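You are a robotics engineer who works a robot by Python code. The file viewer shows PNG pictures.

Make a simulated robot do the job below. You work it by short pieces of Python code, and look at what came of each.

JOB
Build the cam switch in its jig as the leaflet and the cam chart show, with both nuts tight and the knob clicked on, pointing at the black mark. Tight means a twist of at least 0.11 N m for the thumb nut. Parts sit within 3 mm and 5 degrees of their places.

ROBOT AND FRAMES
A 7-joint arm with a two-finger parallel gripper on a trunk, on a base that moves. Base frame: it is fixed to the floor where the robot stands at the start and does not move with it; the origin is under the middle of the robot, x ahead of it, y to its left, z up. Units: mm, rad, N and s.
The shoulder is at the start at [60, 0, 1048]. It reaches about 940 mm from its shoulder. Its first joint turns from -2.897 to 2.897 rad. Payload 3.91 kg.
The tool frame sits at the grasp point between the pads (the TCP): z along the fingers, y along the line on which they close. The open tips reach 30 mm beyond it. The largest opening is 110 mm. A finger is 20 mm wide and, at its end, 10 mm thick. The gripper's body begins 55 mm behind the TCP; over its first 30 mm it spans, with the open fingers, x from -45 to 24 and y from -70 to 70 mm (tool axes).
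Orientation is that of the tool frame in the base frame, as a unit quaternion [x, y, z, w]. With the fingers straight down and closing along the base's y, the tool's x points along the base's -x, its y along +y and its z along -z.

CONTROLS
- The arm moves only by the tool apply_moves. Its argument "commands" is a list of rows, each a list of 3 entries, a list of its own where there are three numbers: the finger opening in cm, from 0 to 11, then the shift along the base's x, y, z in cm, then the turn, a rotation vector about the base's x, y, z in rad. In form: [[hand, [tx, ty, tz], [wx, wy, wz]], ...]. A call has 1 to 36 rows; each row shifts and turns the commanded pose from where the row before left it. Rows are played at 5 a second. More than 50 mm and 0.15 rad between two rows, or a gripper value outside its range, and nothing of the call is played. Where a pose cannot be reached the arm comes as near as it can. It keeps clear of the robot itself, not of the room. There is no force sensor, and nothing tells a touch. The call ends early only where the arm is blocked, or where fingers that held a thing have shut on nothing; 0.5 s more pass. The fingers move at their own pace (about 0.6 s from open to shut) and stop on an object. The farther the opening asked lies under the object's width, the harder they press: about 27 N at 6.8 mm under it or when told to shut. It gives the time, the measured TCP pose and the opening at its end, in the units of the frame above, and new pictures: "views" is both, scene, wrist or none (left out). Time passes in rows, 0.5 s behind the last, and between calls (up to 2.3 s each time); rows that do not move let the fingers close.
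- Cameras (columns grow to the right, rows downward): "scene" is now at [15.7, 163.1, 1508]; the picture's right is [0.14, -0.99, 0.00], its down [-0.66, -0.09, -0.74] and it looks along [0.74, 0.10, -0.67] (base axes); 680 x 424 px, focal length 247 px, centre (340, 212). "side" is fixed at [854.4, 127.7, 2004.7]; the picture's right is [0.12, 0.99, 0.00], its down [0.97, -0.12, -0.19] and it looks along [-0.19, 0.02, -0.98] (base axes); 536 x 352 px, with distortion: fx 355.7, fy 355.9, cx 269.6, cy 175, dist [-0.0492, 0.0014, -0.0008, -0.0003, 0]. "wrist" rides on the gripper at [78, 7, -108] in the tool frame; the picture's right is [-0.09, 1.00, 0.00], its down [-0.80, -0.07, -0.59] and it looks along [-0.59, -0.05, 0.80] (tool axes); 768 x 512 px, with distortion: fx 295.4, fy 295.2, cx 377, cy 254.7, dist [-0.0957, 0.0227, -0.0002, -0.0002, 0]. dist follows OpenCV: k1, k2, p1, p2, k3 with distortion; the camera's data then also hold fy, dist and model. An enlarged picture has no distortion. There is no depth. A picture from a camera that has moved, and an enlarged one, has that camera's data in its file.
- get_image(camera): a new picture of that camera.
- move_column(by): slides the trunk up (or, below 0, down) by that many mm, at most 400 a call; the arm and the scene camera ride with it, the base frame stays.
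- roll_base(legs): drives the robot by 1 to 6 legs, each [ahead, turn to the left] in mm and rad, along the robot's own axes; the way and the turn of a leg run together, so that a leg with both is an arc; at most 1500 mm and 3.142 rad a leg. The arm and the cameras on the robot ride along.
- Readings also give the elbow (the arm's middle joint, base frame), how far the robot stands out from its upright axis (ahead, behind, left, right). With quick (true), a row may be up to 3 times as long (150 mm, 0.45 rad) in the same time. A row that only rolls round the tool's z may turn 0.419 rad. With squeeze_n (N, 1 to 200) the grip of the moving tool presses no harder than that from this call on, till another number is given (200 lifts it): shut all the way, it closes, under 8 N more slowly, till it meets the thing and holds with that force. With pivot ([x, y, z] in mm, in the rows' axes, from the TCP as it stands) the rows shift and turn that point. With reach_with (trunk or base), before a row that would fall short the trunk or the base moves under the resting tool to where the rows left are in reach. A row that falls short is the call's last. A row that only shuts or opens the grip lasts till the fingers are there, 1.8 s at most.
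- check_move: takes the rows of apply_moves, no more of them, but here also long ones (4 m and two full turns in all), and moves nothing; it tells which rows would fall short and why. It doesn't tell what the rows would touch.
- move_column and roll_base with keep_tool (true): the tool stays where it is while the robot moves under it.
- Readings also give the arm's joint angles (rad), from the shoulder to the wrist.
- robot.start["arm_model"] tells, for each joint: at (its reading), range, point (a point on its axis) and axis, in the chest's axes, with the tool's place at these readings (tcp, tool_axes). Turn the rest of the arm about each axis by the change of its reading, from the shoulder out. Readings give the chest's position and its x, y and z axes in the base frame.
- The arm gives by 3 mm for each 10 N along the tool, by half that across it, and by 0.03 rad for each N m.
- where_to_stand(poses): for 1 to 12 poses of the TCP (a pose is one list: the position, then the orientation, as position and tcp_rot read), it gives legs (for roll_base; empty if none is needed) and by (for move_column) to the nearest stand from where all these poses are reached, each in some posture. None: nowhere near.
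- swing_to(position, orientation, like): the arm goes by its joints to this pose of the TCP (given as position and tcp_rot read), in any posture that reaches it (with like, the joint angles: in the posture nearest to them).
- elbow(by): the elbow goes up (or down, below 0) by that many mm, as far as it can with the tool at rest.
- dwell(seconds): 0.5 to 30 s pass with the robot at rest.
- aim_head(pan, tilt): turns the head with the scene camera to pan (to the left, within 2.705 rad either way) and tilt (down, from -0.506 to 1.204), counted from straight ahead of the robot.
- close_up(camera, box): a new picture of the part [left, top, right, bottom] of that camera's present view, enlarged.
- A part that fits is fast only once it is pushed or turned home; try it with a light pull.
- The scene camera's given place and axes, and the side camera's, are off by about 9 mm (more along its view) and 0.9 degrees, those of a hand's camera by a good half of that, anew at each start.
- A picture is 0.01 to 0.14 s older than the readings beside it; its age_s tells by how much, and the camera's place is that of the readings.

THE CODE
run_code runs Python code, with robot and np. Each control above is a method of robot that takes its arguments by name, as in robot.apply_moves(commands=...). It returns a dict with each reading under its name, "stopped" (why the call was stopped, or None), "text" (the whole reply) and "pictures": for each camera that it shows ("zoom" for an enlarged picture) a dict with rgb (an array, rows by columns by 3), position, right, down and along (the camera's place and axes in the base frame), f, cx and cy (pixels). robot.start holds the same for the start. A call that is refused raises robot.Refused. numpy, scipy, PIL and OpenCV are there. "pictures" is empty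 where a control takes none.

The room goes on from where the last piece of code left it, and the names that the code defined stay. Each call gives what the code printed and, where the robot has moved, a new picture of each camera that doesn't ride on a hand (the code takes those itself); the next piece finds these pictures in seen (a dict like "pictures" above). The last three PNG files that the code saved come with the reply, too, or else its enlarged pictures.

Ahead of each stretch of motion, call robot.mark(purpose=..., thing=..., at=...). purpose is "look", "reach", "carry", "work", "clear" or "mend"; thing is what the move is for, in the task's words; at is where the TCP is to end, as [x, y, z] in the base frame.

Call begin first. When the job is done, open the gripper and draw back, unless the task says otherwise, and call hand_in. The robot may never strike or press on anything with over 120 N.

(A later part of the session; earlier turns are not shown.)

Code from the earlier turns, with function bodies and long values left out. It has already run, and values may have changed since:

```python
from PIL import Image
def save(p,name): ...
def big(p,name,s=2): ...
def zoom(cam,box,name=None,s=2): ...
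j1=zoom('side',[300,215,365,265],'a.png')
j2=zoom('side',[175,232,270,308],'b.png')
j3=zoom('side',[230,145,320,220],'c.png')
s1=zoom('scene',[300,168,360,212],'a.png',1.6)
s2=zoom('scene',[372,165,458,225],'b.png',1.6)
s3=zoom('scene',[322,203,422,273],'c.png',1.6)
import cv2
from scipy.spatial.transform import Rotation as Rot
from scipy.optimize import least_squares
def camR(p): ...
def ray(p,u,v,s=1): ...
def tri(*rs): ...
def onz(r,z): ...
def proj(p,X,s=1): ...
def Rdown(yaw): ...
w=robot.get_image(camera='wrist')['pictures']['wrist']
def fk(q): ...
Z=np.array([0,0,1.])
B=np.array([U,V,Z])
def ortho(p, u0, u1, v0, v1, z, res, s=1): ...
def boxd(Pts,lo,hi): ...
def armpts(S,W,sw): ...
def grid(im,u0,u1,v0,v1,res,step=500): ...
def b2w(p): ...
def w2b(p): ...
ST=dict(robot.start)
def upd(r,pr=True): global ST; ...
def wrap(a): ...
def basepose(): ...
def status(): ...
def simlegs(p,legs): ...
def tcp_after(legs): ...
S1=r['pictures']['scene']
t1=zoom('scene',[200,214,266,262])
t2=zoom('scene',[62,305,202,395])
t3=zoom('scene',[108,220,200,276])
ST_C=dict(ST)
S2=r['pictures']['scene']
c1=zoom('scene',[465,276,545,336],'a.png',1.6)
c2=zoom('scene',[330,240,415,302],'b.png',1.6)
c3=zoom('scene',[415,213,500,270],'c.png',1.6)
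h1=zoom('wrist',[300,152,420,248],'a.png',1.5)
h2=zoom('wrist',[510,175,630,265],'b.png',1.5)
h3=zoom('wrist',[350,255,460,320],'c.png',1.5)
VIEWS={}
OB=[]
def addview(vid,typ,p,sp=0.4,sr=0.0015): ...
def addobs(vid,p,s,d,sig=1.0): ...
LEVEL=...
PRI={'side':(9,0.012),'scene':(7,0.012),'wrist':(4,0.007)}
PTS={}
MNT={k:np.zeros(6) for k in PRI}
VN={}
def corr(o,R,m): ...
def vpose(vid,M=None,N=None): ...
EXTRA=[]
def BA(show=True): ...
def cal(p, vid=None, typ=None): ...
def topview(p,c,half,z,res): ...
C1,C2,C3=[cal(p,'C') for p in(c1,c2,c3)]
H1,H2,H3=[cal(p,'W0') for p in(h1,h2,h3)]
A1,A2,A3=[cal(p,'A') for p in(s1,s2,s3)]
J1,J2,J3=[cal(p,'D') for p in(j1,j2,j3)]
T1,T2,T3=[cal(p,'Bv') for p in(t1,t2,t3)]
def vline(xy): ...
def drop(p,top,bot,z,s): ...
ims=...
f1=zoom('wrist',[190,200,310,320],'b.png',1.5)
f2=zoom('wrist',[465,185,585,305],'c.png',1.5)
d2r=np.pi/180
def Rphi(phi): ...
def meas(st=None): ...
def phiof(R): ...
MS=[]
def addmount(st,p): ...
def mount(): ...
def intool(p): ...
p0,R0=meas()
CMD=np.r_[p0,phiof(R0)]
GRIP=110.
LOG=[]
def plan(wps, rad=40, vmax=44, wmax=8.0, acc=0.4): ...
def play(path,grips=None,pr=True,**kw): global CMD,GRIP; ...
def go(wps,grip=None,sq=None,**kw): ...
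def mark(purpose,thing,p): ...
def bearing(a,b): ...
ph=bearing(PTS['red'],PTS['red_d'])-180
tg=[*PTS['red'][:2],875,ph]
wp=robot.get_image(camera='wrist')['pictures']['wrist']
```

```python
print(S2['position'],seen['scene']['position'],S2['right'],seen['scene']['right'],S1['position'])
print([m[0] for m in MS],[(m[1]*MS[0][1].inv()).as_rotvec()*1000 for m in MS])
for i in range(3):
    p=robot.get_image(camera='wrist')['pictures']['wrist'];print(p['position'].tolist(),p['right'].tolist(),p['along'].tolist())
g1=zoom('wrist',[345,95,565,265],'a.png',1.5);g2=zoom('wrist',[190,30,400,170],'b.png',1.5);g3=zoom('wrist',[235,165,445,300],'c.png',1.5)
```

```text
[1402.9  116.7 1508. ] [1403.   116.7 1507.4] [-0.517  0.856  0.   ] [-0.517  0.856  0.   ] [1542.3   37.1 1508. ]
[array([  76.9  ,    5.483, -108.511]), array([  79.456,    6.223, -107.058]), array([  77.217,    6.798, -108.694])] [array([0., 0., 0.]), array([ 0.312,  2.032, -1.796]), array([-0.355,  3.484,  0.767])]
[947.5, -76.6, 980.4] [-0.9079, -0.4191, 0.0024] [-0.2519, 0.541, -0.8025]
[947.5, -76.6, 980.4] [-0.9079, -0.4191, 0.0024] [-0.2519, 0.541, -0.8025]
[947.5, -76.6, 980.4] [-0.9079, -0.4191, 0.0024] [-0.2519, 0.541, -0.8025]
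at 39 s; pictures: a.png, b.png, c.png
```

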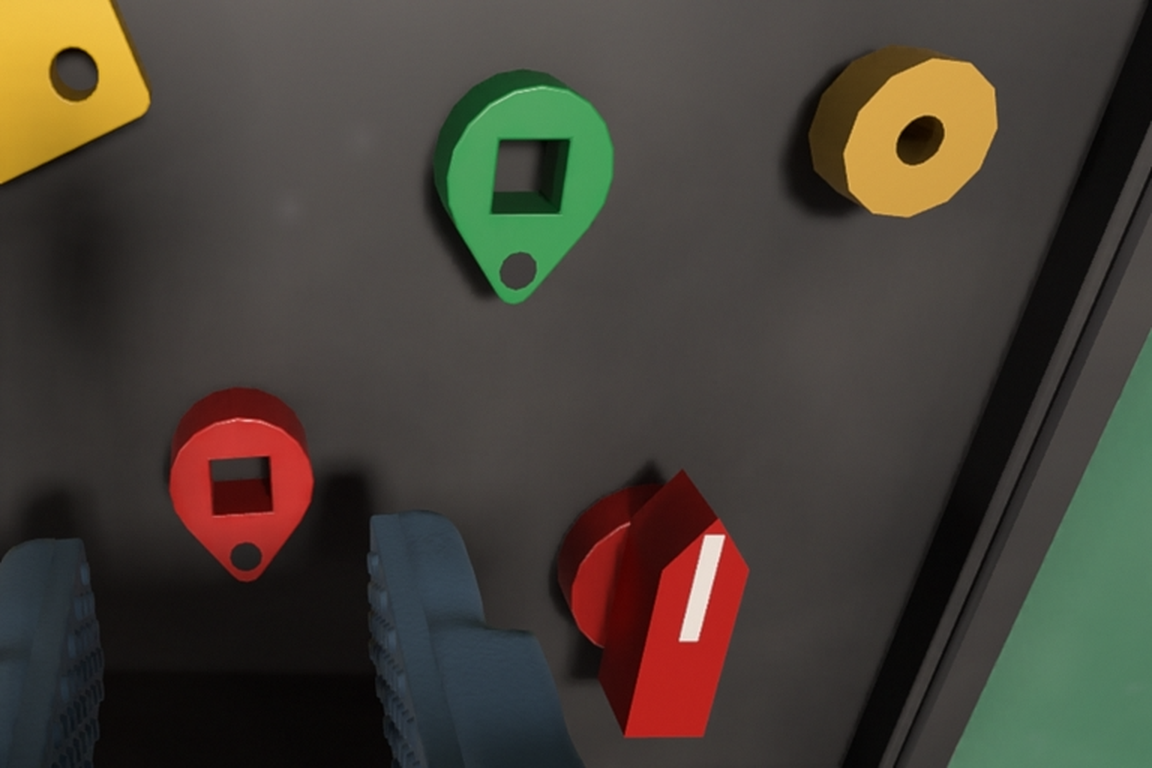

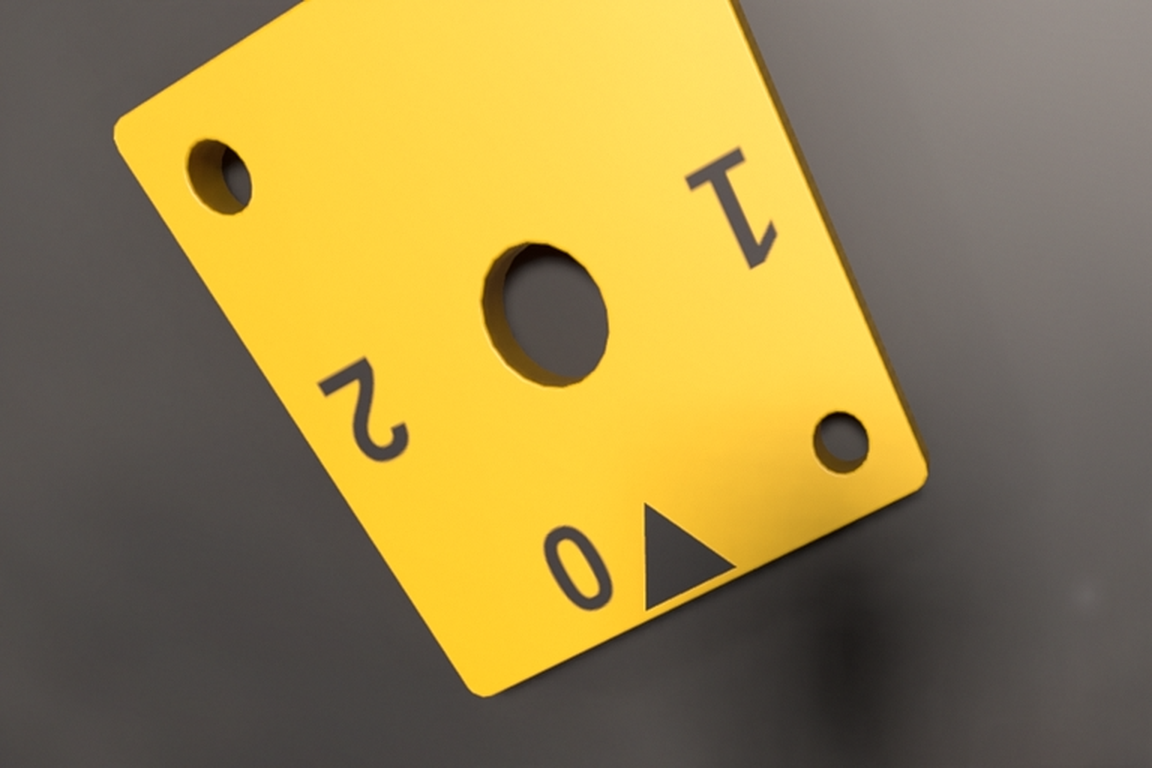

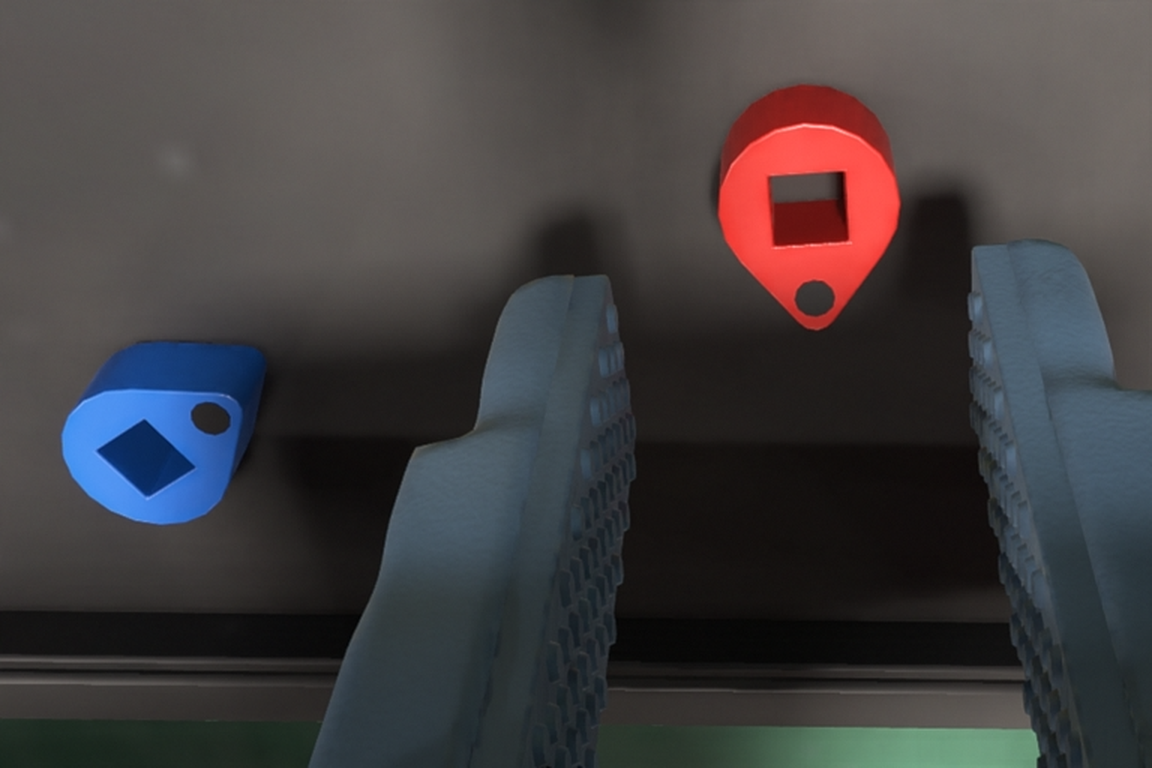

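```python
def quadc(a,b,c,d):
    h=lambda p:np.array([*p,1.]);x=np.cross(np.cross(h(a),h(c)),np.cross(h(b),h(d)));return x[:2]/x[2]
addview('W1','wrist',g1,0.3,0.001);VIEWS['W0'].update(sp=0.3,sr=0.001)
addobs('W1',g1,1.5,dict(green=quadc((498,139),(571,138),(561,212),(490,214)),green_d=(518,270.5),nut1=(920,140),kn1=(714.5,535),kn2=(688.5,641),kn3=(704,736),kn4=(625,736)))
addobs('W1',g2,1.5,dict(face=(545.5,315.5),face_1=(841,443),face_2=(219.5,177)))
addobs('W1',g3,1.5,dict(red=quadc((767,176),(846,171),(850,242),(774,248)),red_d=(814.5,298),blue=quadc((96,451),(145,419),(195,465),(147,498)),blue_d=(210.5,418)))
BA()
def campose(p,raw=True):
    m,Rm=mount();R=(Rm.T@(camR(p)@B.T)).T;return w2b(p['position'])-R@m,R
for p in (h1,g1):
    t,R=campose(p);print(t,phiof(R),R[:,2])
for p,uv in ((f1,(750,118)),(f1,(808.5,298)),(f2,(299,115)),(f2,(272,305)),(g3,(608,275)),(g3,(972,246))): print(onz(ray(intool(p),*uv,1.5),30))
for k in ('red','red_d','rodF','rodB','pA'): print(k,PTS[k])
```

```text
rms 0.45205568475700153 worst [('A', 'sFL', array([-1.4, -2.1])), ('Bv', 'kn1', array([ 0.4, -1.7])), ('Bv', 'sFR', array([0.2, 1.5])), ('D', 'shaft', array([ 1.4, -0.3]))]
side [ 4.618  0.969  0.671 -5.414 -4.643  6.058] +- [2.7 2.6 3.7 2.3 2.2 2.9]
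scene [-2.055  4.76  -4.693  5.121 -2.457 14.043] +- [2.  2.9 2.8 1.6 2.5 2.4]
wrist [-2.626 -2.636 -2.325  8.524  7.052 -0.688] +- [1.1 2.3 2.8 1.6 2.  2.5]
D [ 0.  0.  0. -0. -0.  0.]
A [ 0.06  1.32 -2.28 -0.57 -0.54  0.22]
Bv [-1.15  0.17  0.33  0.59  0.59  0.22]
C [ 0.18 -0.16  0.25  0.13 -0.09  0.14]
W0 [ 0.01 -0.03  0.01  0.35  0.24 -0.21]
W1 [-0.03  0.02 -0.03 -0.2  -0.11  0.2 ]
shaft [934.144 -56.025 912.759] [0.627 0.589 3.564]
[1058.582  -97.231 1150.094] -1.1854388391799457 [-0.002 -0.    -1.   ]
[ 830.365 -381.172  872.583] -84.4567795439694 [-0.003  0.003 -1.   ]
[ 10.794 -55.957  30.   ]
[ -8.053 -55.971  30.   ]
[11.016 54.174 30.   ]
[-7.728 54.197 30.   ]
[ 10.936 -18.596  30.   ]
[11.018 16.895 30.   ]
red [ 829.432 -383.245  813.125]
red_d [ 828.517 -371.744  813.135]
rodF [956.854 -33.501 914.175]
rodB [911.713 -78.543 914.175]
pA [ 608.141 -170.887  818.088]
at 39 s; pictures: none, as the robot has not moved
```

```python
robot.start["joints allow a turn about the tool's z of"]=None
FT=np.array([1.0,-0.9,30.5])
_o,_R=corr(*mount(),MNT['wrist']);FTC=_R@(FT-_o)   # fingertip middle in camera axes
def tip(p):
    return np.array(p['position'])+camR(p).T@FTC
def look(box=None,name=None,s=1.5):
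    p=robot.get_image(camera='wrist')['pictures']['wrist'] if box is None else zoom('wrist',box)
    if name: big(p,name,s)
    return p
def where(p=None):
    p=p or look();t,R=campose(p);e=Rot.from_matrix(R@Rphi(CMD[3]).T).as_rotvec()*1000
    print('cam-tcp',t.round(2),'-cmd',(t-CMD[:3]).round(2),'rot',e.round(1),'tip',tip(cal(p,typ='wrist')).round(2))
FLOOR=PTS['red'][2]-11.7
d=np.r_[PTS['red'][:2],FLOOR+2.0]-tip(cal(g3,'W1'));print(d)
tg=CMD+np.r_[d,0]
mark('reach','red cam',tg)
go([tg],vmax=25)
g4=look([310,170,450,280],'a.png');addmount(ST,g4);where(g4)
g5=look([190,20,600,290],'b.png')
zoom('scene',[360,250,410,290],'c.png',1.5);
```

```text
[ -1.871  -1.296 -38.7  ]
rows 4 t=40.2 cmd [ 828.43 -385.06  836.3   -84.43] meas-cmd [ 1.55 -0.22 -1.3 ] rot(mrad) [ 2.1  4.  -0.4] open 34.4 q [-0.503, 0.684, -0.389, 1.986, 0.466, 0.555, 1.246] chest [1345.8 -308.4 1047.1]
cam-tcp [ 828.56 -385.48  835.92] -cmd [ 0.12 -0.42 -0.38] rot [ 4.4  3.3 -0.4] tip [ 828.98 -386.3   805.71]
at 40 s; pictures: scene, side, a.png, b.png, c.png
```

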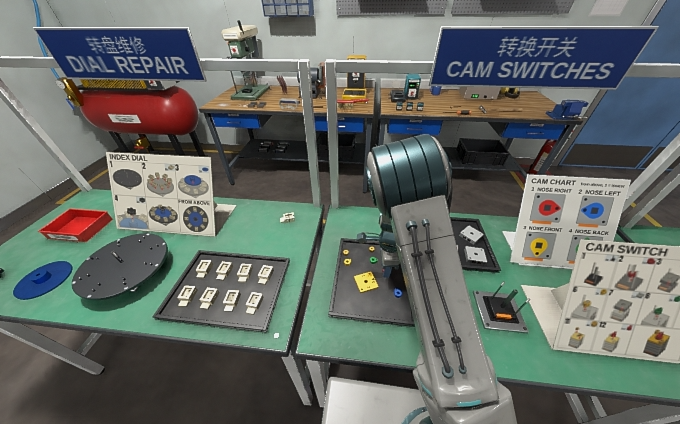

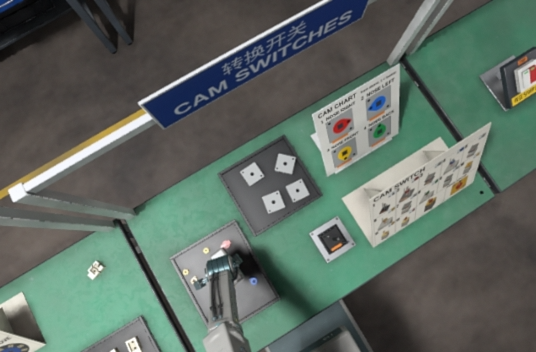

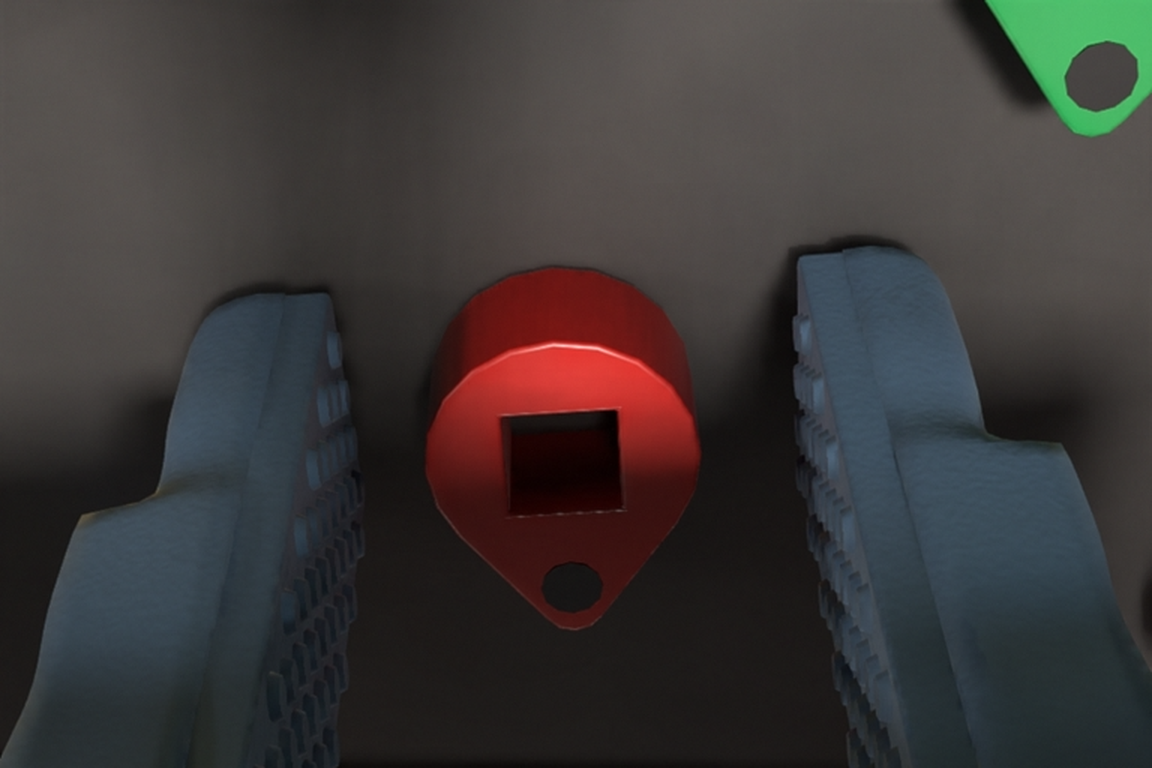

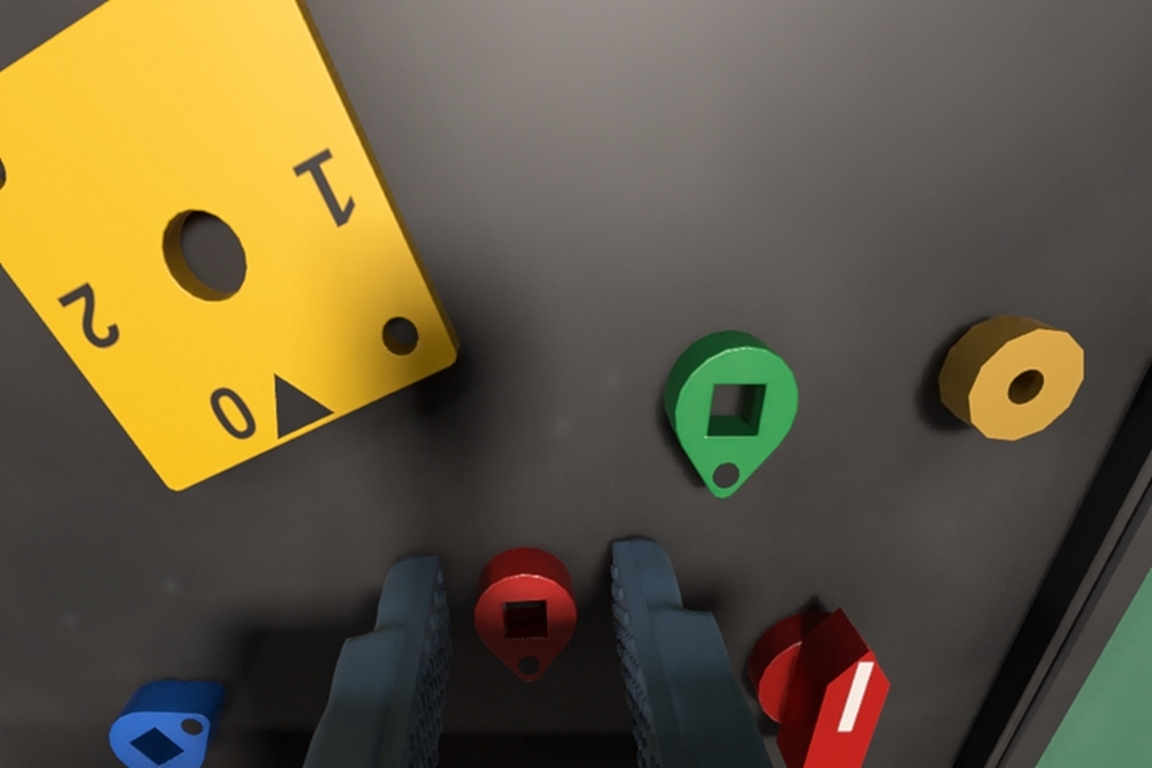

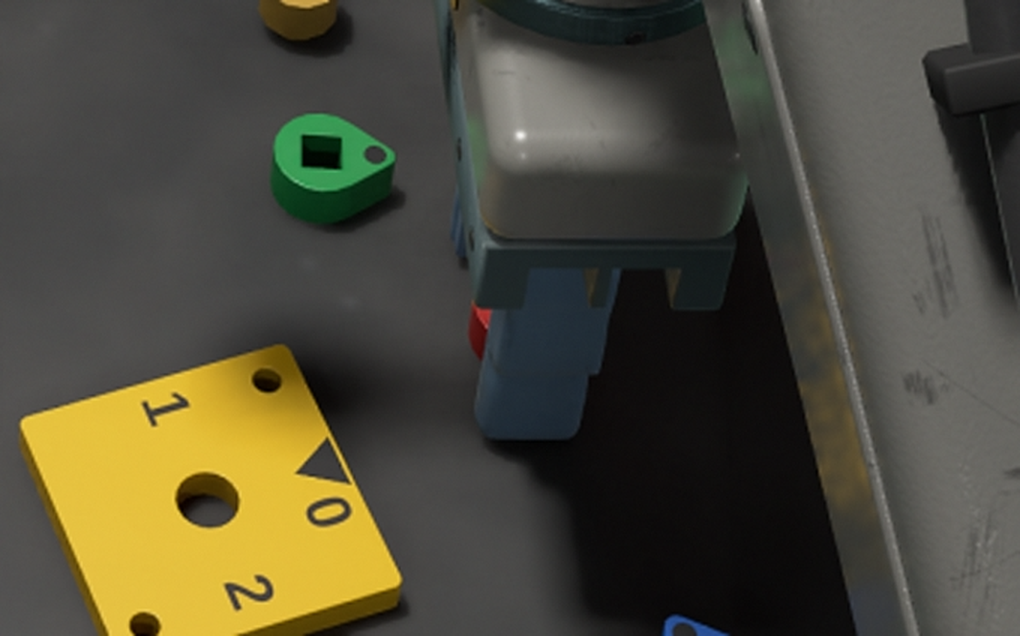

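```python
addview('W2','wrist',g4,2,0.003)
addobs('W2',g4,1.5,dict(red=quadc((502,416),(618,408),(624,510),(509,517)),red_d=(572,587),green_d=(1101.5,76.5)))
addobs('W2',g5,1.5,dict(green=quadc((713,383),(767,383),(758,435),(706,436)),nut1=(1025.5,386.5),face=(204.5,255),face_1=(400,336),kn1=(866,662.5),kn2=(846,731),blue_d=(191.5,726.5)))
for v in('W0','W1'): VIEWS[v].update(sp=2,sr=0.003)
BA()
print(tip(cal(g3,'W1')),tip(cal(g4,'W2')),tip(cal(g4,'W2'))-tip(cal(g3,'W1')),PTS['red'])
def fkb(st):
    t,R,_,_=fk(st['joint angles']);Rc=B@Rot.from_euler('z',-2.738).as_matrix();return np.array([1345.9,-308.3,1048])+Rc@t,Rc@R
for st in (ST_C,LOG[0][3],LOG[1][3]): print(fkb(st)[0],fkb(st)[1][:,2])
```

```text
rms 0.4516172578904381 worst [('A', 'sFL', array([-1.4, -2.1])), ('Bv', 'kn1', array([ 0.5, -1.9])), ('Bv', 'sFR', array([0.2, 1.5])), ('Bv', 'yel', array([-0.1, -1.4]))]
side [ 4.655  1.437  1.457 -5.596 -4.618  6.263] +- [2.8 2.9 4.1 2.3 2.3 3.1]
scene [-2.087  4.397 -4.228  5.054 -2.281 14.177] +- [2.1 3.  3.1 1.6 2.7 2.5]
wrist [-2.447 -2.072 -2.153  7.695  6.658 -0.849] +- [1.6 2.6 2.9 2.6 2.8 3. ]
D [ 0.  0.  0. -0. -0.  0.]
A [ 0.23  0.61 -1.34 -0.47 -0.55  0.22]
Bv [-1.64  0.39  0.08  0.63  0.64  0.15]
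C [ 0.25 -0.06  0.12  0.07 -0.1   0.18]
W0 [ 0.28 -0.45 -0.37  1.31  0.63  0.12]
W1 [-0.56 -0.42 -0.77 -1.25 -0.17  0.76]
W2 [-0.31  0.36  0.61  1.21  0.66 -1.04]
shaft [934.48  -56.556 913.541] [1.377 1.357 3.725]
[ 831.734 -381.917  842.815] [ 829.068 -385.147  805.6  ] [ -2.666  -3.231 -37.215] [ 829.841 -383.305  814.051]
[1058.473  -97.998 1149.898] [ 0.002  0.001 -1.   ]
[ 831.558 -382.086  873.843] [-0.005  0.002 -1.   ]
[ 829.28  -385.502  836.674] [-0.004  0.002 -1.   ]
at 40 s; pictures: none, as the robot has not moved
```

```python
def pnp(p,d,s=1.5,prior=(3,0.004),pts=None,more=[]):
    # wrist camera pose from known points, with the reading as a weak prior
    pts=pts or PTS;q=cal(p,typ='wrist');o0,R0=q['position'],camR(q)
    X=[];xy=[];sg=[]
    for pp,dd in [(p,d)]+more:
        for k,(u,v) in dd.items():
            X.append(pts[k]);xy.append((((u+.5)/s-.5-pp['cx'])/pp['f'],((v+.5)/s-.5-pp['cy'])/pp['f']));sg.append(np.hypot(0.6/pp['f'],0.12/np.linalg.norm(pts[k]-o0)))
    X=np.array(X);xy=np.array(xy);sg=np.array(sg)[:,None];sc=np.repeat(prior,3)
    def res(m):
        o,R=corr(o0,R0,m*sc);c=(X-o)@R.T;return np.r_[((c[:,:2]/c[:,2:]-xy)/sg).ravel(),m]
    r=least_squares(res,np.zeros(6));o,R=corr(o0,R0,r.x*sc)
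    print(' pnp corr',(r.x*sc*[1,1,1,1e3,1e3,1e3]).round(2),'res',np.abs(r.fun[:-6]).max().round(1))
    q.update(position=o,right=R[0],down=R[1],along=R[2]);return q
def same(q,p):
    r=dict(p);r.update({k:q[k] for k in('position','right','down','along')});return r
tg=CMD+[0.6,1.5,-1,0]
mark('reach','red cam',tg)
play([tg,tg],[26,0])
g6=look([310,170,450,280],'a.png');addmount(ST,g6);where(g6);print(fkb(ST)[0])
g7=look([190,20,600,290],'b.png')
```

```text
rows 2 t=40.9 cmd [ 829.03 -383.56  835.3   -84.43] meas-cmd [ 0.55 -0.44  0.4 ] rot(mrad) [ 2.1  4.  -0.4] open 19.9 q [-0.497, 0.684, -0.387, 1.99, 0.466, 0.552, 1.241] chest [1345.9 -308.3 1047.1]
cam-tcp [ 828.98 -383.96  835.74] -cmd [-0.06 -0.4   0.44] rot [2.2 4.  0.8] tip [ 829.11 -384.16  805.82]
[ 830.346 -383.043  835.706]
at 41 s; pictures: scene, side, a.png, b.png
```

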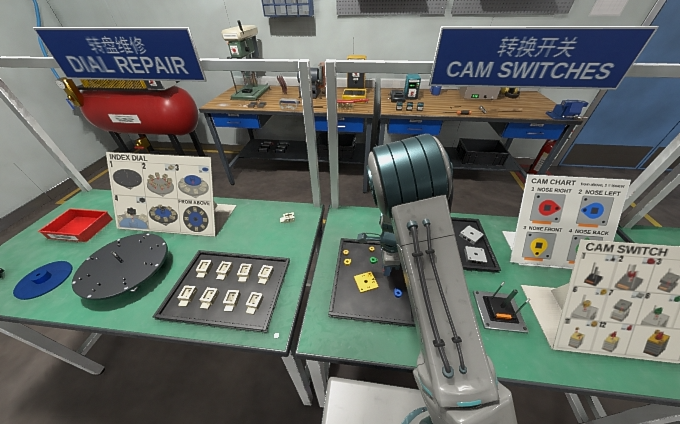

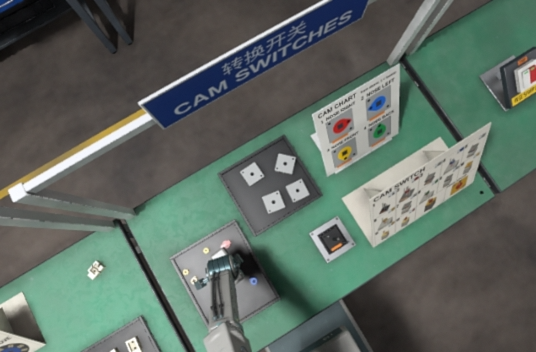

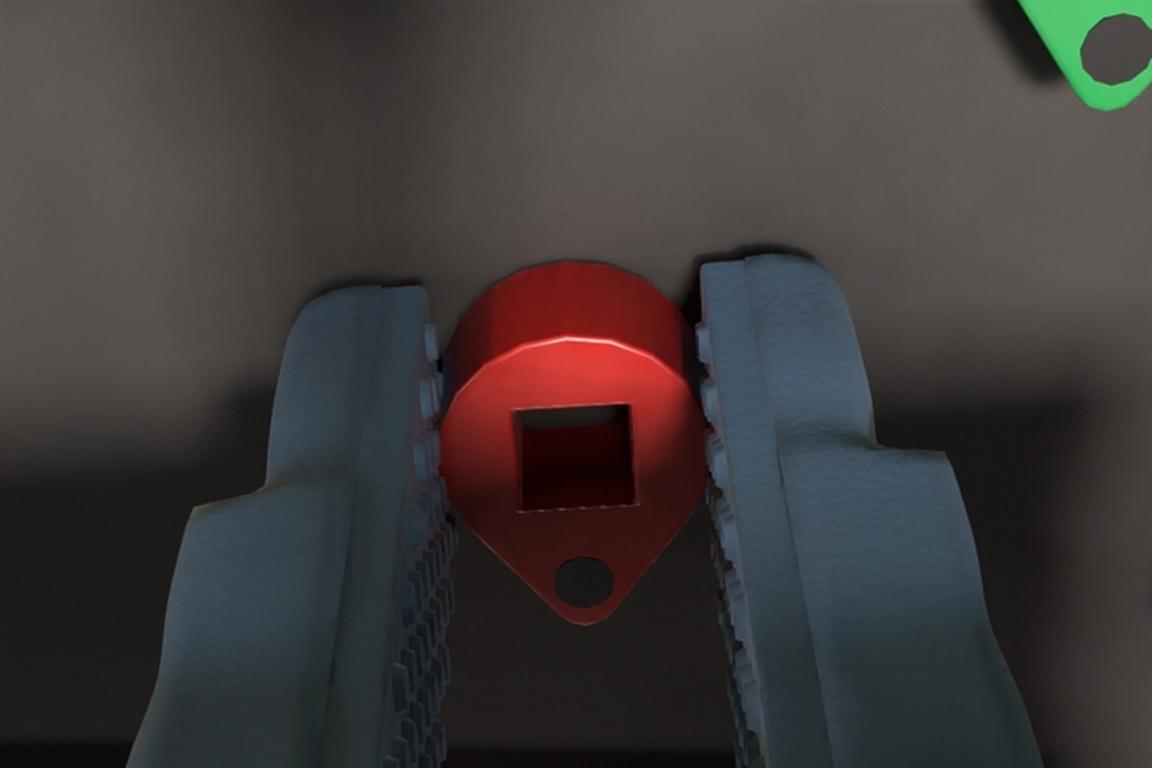

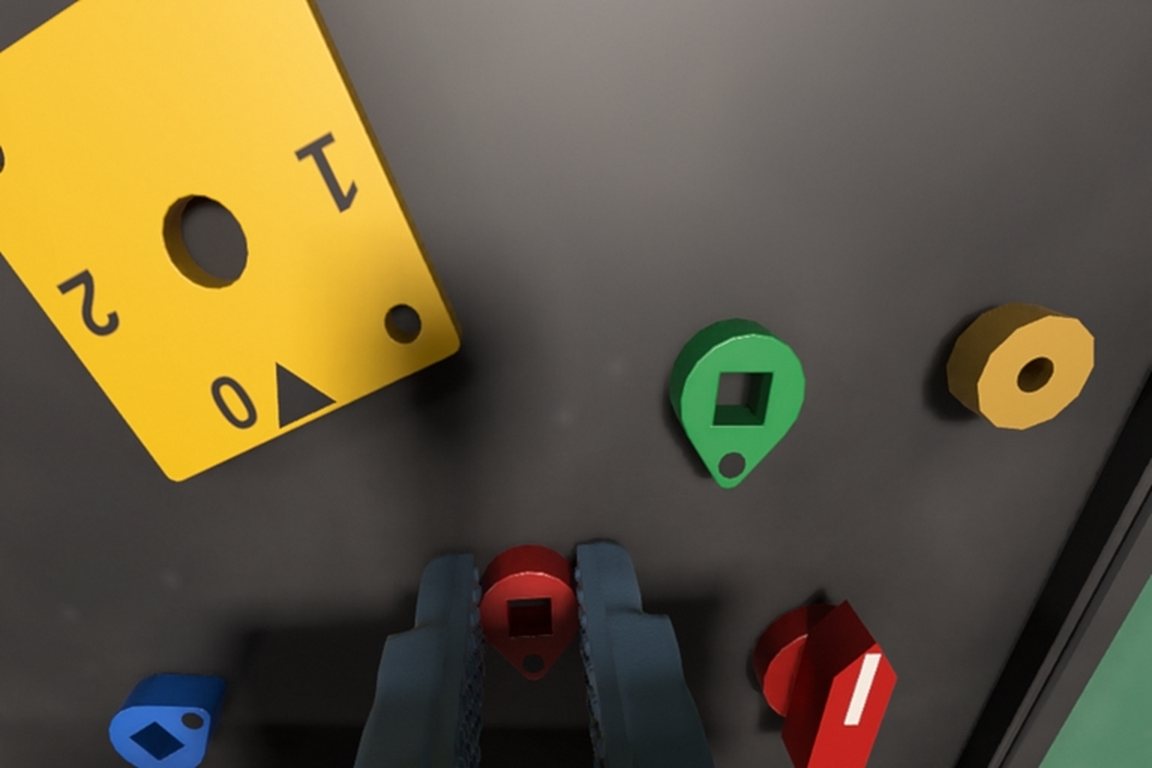

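```python
q=pnp(g7,dict(green=quadc((719,373),(774,373),(765,425),(712,426)),nut1=(1035.5,375),face=(205.5,241.5),face_1=(403,323.5),kn1=(873,654.5),kn2=(852,724),blue_d=(193,720.5)),more=[(g6,dict(green_d=(1118,50)))])
Q6=same(q,g6);zt=PTS['red'][2]
cs=[(514,410),(630,402),(637,505),(521,512)]
cn=np.array([onz(ray(Q6,*c,1.5),zt) for c in cs]);c=cn.mean(0);dt=onz(ray(Q6,584,582.5,1.5),zt)
print(c,bearing(c,dt),np.linalg.norm(np.roll(cn,1,0)-cn,axis=1),np.linalg.norm(dt-c),tip(q))
def tocam(q,X): return (np.array(X)-q['position'])@camR(q).T
def fromcam(q,X): return np.array(X)@camR(q)+q['position']
HELD=dict(c=tocam(q,c),d=tocam(q,dt),b=tocam(q,c-[0,0,11.7]))
JA=bearing(PTS['rodB'],PTS['rodF'])-45;print('jig angle',JA)
off=tip(q)-CMD[:3];print('tip-cmd',off)
def target_for(q,X,Xgoal,dphi):
    # commanded pose that takes held point X (now) to Xgoal after turning by dphi
    r=Rot.from_euler('z',dphi*d2r).apply(np.array(X)-(CMD[:3]+OFF))
    return np.r_[np.array(Xgoal)-r-OFF,CMD[3]+dphi]
OFF=np.array([0.3,0,0])
tg=target_for(q,c-[0,0,11.7],PTS['shaft']+[0,0,6],90+JA-bearing(c,dt));print(tg)
mark('carry','red cam',tg)
go([CMD+[0,0,75,0],tg+[-10,-50,32,0],tg+[0,0,25,0],tg],rad=[50,40,20])
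k1=look([310,170,450,280],'a.png');addmount(ST,k1);where(k1);print(fkb(ST)[0])
k2=look([250,70,520,290],'b.png')
k3=zoom('scene',[490,270,545,310],'c.png',1.6)
```

```text
pnp corr [-0.53  0.4   0.84 -0.67 -0.83 -0.32] res 0.7
[ 829.584 -381.977  814.051] 94.48510025228781 [9.131 8.62  9.198 8.923] 11.615412758450386 [ 829.762 -383.236  805.42 ]
jig angle -0.07288690695901323
tip-cmd [  0.73    0.325 -29.881]
[933.802 -58.115 952.49  -88.985]
rows 13 t=44.0 cmd [933.8  -58.12 952.49 -88.98] meas-cmd [ 0.89  0.58 -2.69] rot(mrad) [1.7 1.1 0.2] open 19.9 q [0.079, 0.421, -0.623, 2.054, 0.353, 0.77, 0.616] chest [1345.7 -308.1 1047.1]
cam-tcp [934.28 -57.24 949.8 ] -cmd [ 0.48  0.87 -2.69] rot [-1.3  1.6 -0.5] tip [934.37 -57.53 919.88]
[935.326 -58.166 950.749]
at 44 s; pictures: scene, side, a.png, b.png, c.png
```

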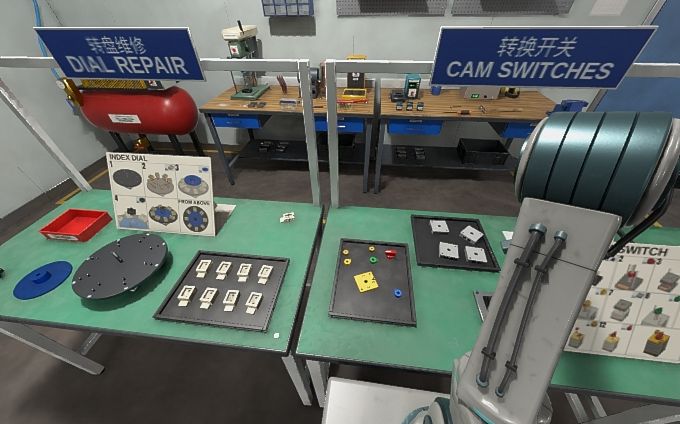

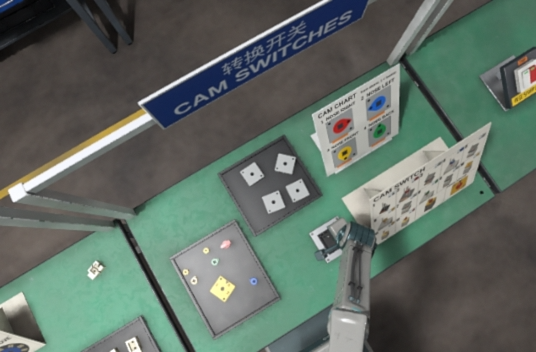

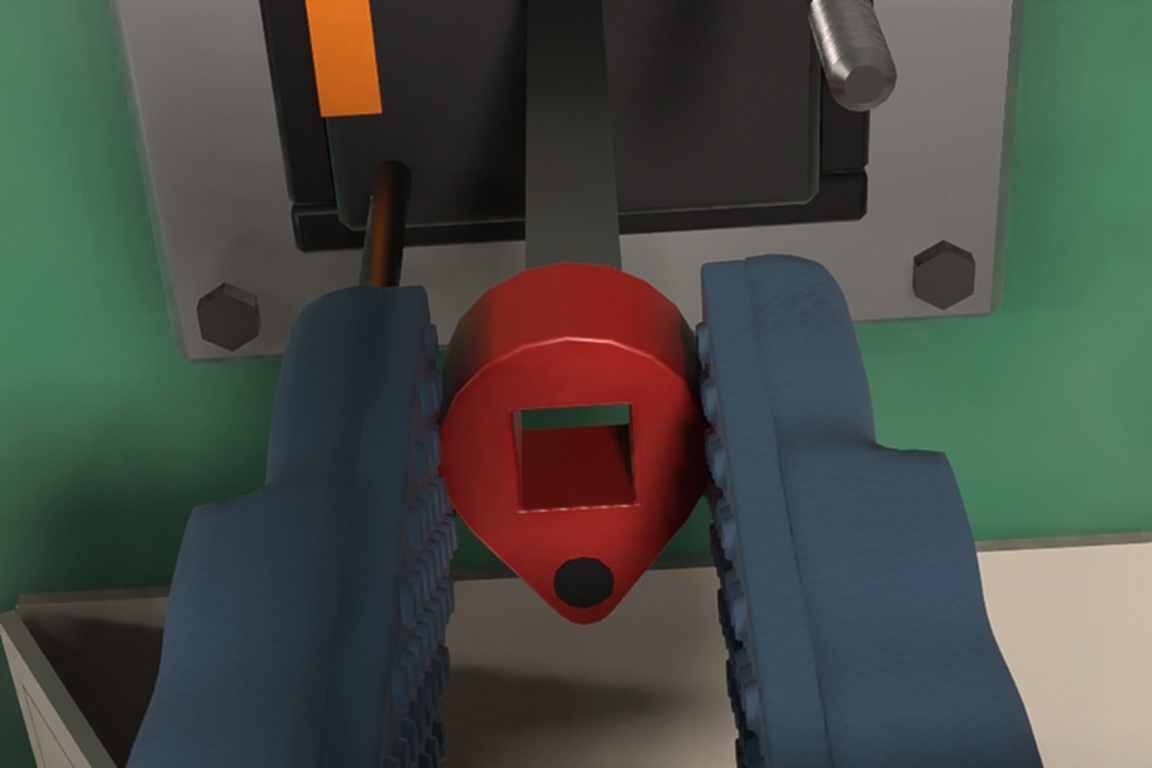

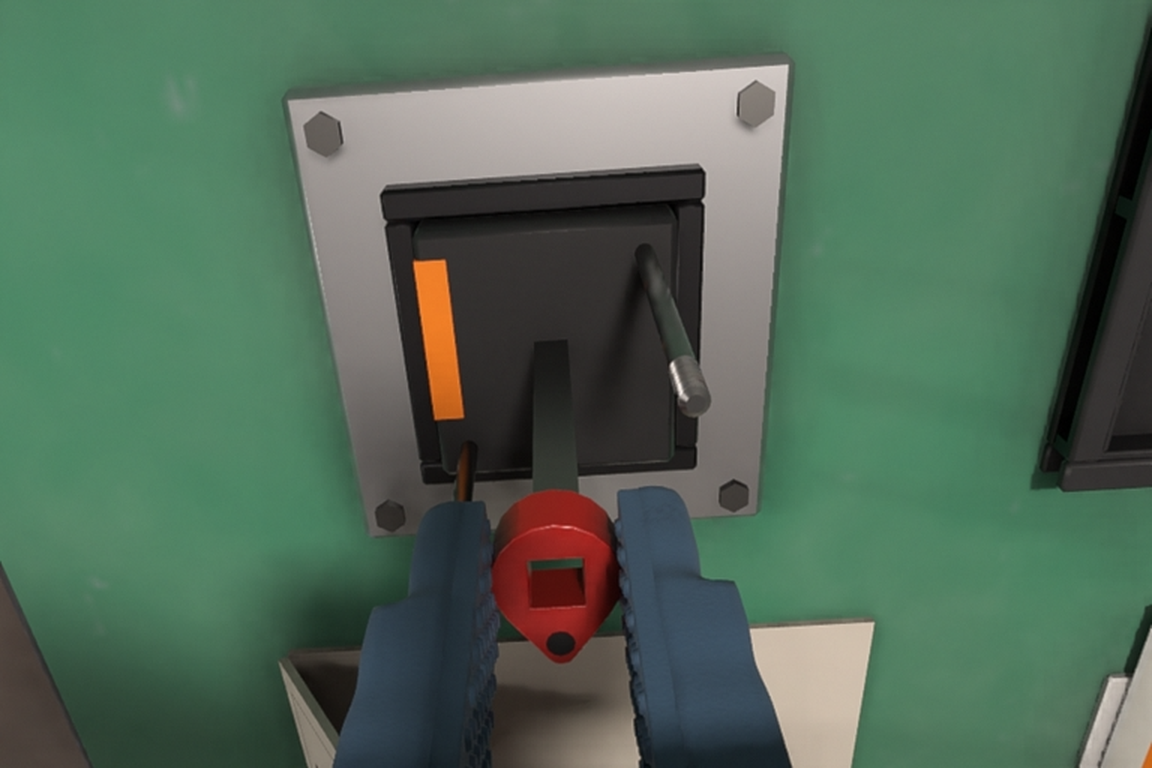

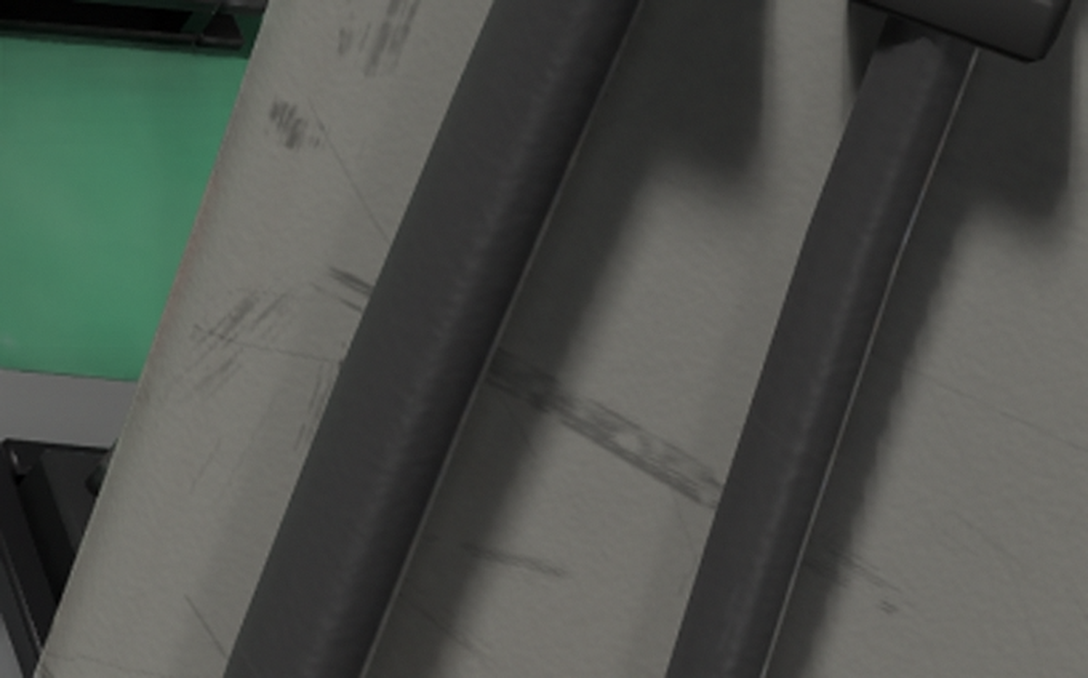

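```python
addview('W3','wrist',k1,1,0.002)
for v in('W0','W1','W2'): VIEWS[v].update(sp=1,sr=0.002)
addobs('W3',k1,1.5,dict(rodB=(865,83),boltFR=(229,321),boltBR=(943.5,280.5),sFR=(322,118),sBR=(382,113)))
addobs('W3',k2,1.5,dict(boltFL=(322.5,134),boltBL=(756.5,104),sFL=(414,262),sBL=(446,259.5)))
BA()
q=cal(k1,'W3')
def camcheck(q,goal):
    c,d,b=[fromcam(q,HELD[k]) for k in 'cdb']
    ax=(PTS['rodF']+PTS['rodB'])/2
    print('bottom-shaft',(b-PTS['shaft']).round(2),'top-shaft',(c-PTS['shaft']).round(2),'rodmid-shaft',(ax-PTS['shaft']).round(2),'angle err',round(np.degrees(wrap((bearing(c,d)-goal-JA)*d2r)),2),'tip-cmd',(tip(q)-CMD[:3]).round(2))
    return b-PTS['shaft']
e=camcheck(q,90)
def overlay(q,lines,name,s=1.5):
    im=cv2.resize(np.asarray(q['rgb']).astype(np.uint8),None,fx=s,fy=s,interpolation=cv2.INTER_CUBIC)
    im=(255*(im/255.)**0.7).astype(np.uint8)
    for L,col in lines:
        cv2.polylines(im,[(proj(q,np.array(L),s)*16).round().astype(np.int32)],False,col,1,cv2.LINE_AA,4)
    Image.fromarray(im).save(name)
def sq(c,h,a=0):
    return np.array(c)+Rot.from_euler('z',a*d2r).apply([[h,h,0],[h,-h,0],[-h,-h,0],[-h,h,0],[h,h,0]])
def circ(c,r): t=np.linspace(0,2*np.pi,40);return np.array(c)+np.c_[r*np.cos(t),r*np.sin(t),0*t]
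def jiglines(zb):
    s=PTS['shaft'];L=[(sq(s,2.65),(0,255,255)),(sq(s-[0,0,1.5],4),(0,255,255)),(sq([s[0],s[1],zb],4),(0,255,255))]
    for a,b in zip(sq(s-[0,0,1.5],4)[:4],sq([s[0],s[1],zb],4)[:4]): L.append(([a,b],(0,255,255)))
    for k in('rodF','rodB'): L+= [(circ(PTS[k],1.5),(0,255,0)),(circ([*PTS[k][:2],zb],2.5),(0,255,0))]
    return L
ZB=PTS['sBL'][2]-0.2
L=jiglines(ZB)+[(sq(fromcam(q,HELD[k]),4.45),(255,255,0)) for k in 'cb']
overlay(q,L,'a.png');overlay(same(q,k2),L,'b.png')
```

```text
rms 0.4624558669207688 worst [('Bv', 'kn1', array([ 0.5, -2. ])), ('A', 'sFL', array([-1.6, -1.9])), ('W0', 'sFR', array([-1.8,  1. ])), ('D', 'sBL', array([-0.1, -1.5]))]
side [ 4.413  0.047  1.779 -6.541 -4.592  5.186] +- [2.7 2.6 3.7 2.2 2.2 2.3]
scene [-1.574  4.307 -4.14   4.838 -2.919 13.446] +- [1.8 2.9 2.8 1.6 2.3 2.1]
wrist [-2.975 -1.909 -2.026  8.712  8.547 -1.5  ] +- [1.  2.2 2.8 1.7 2.  2.2]
D [ 0.  0.  0. -0. -0.  0.]
A [ 0.26  1.27 -1.7  -0.2  -0.49  0.06]
Bv [-2.11 -0.03  0.49  0.75  0.77  0.  ]
C [ 0.36 -0.11  0.1  -0.11 -0.2   0.3 ]
W0 [ 0.21 -0.13 -0.08  0.82 -0.42  0.02]
W1 [-0.19 -0.3  -0.62 -0.75 -0.66  0.72]
W2 [ 0.05  0.24  0.7   0.5   0.37 -0.88]
W3 [-0.24  0.07 -0.11  0.04  1.37  0.01]
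shaft [933.984 -56.211 913.295] [0.865 0.825 3.521]
bottom-shaft [ 0.57 -0.04  3.55] top-shaft [ 0.59  0.03 15.25] rodmid-shaft [0.11 0.01 1.4 ] angle err 0.07 tip-cmd [  0.84   0.61 -32.57]
at 44 s; pictures: a.png, b.png
```

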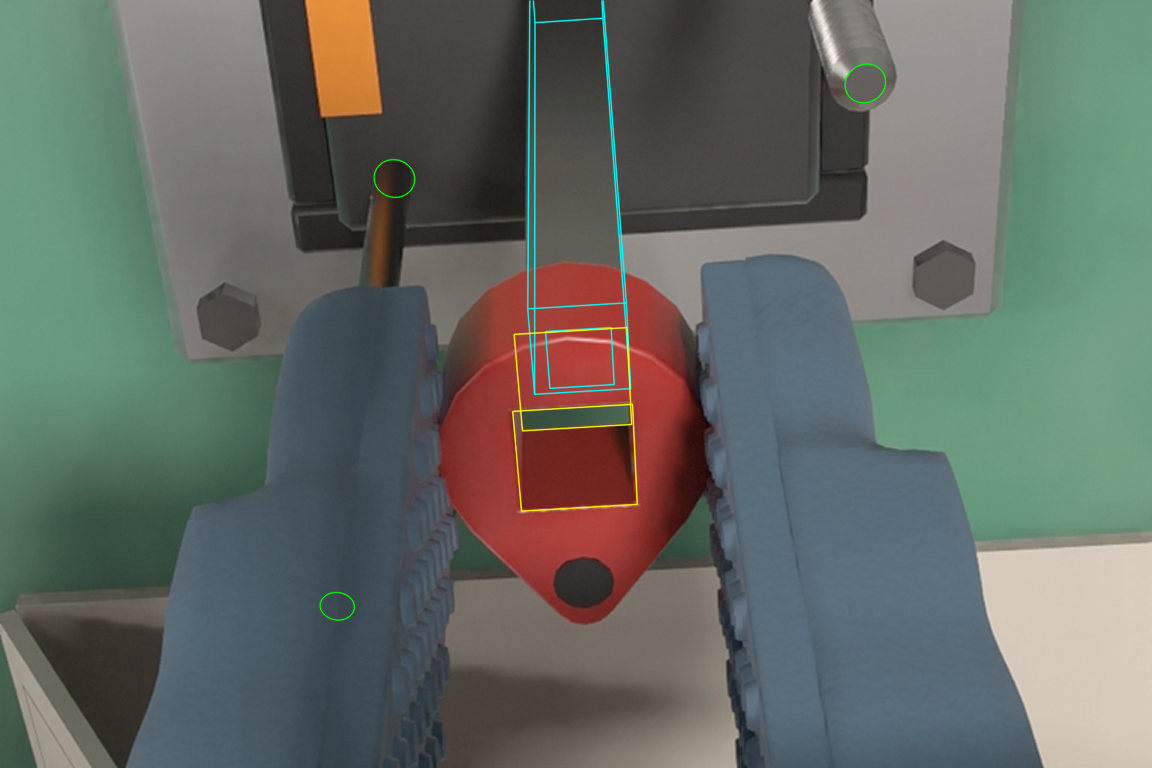

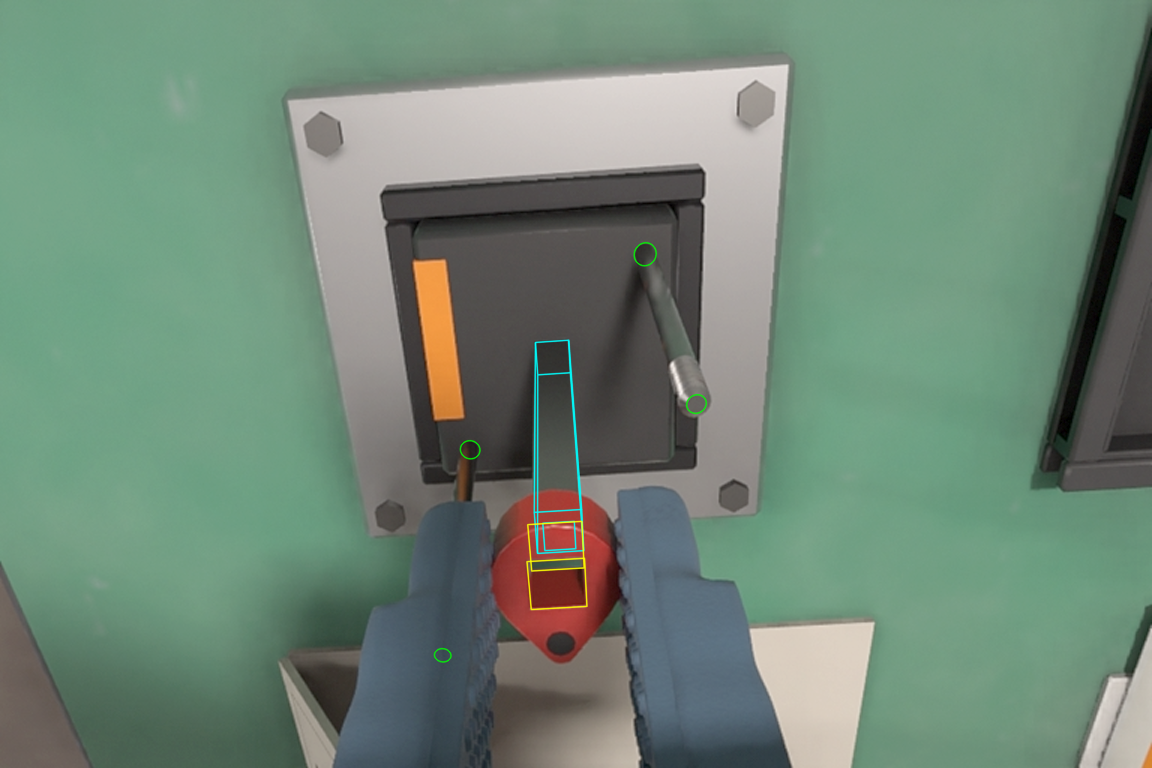

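```python
tg=CMD+[-0.4,0.1,-19,0]
mark('carry','red cam',tg)
go([tg],vmax=5)
k1=look([310,170,450,280],'a.png');addmount(ST,k1);where(k1);print(fkb(ST)[0])
k2=look([250,70,520,290],'b.png')
```

```text
rows 6 t=45.3 cmd [933.4  -58.02 933.49 -88.98] meas-cmd [-0.14 -0.74  0.21] rot(mrad) [1.7 1.1 0.2] open 19.9 q [0.096, 0.452, -0.6, 2.066, 0.382, 0.73, 0.595] chest [1345.8 -308.2 1047.1]
cam-tcp [932.55 -58.81 932.84] -cmd [-0.85 -0.79 -0.65] rot [ 1.3  2.3 -0.1] tip [932.74 -58.98 902.69]
[934.021 -59.285 934.062]
at 45 s; pictures: scene, side, a.png, b.png
```

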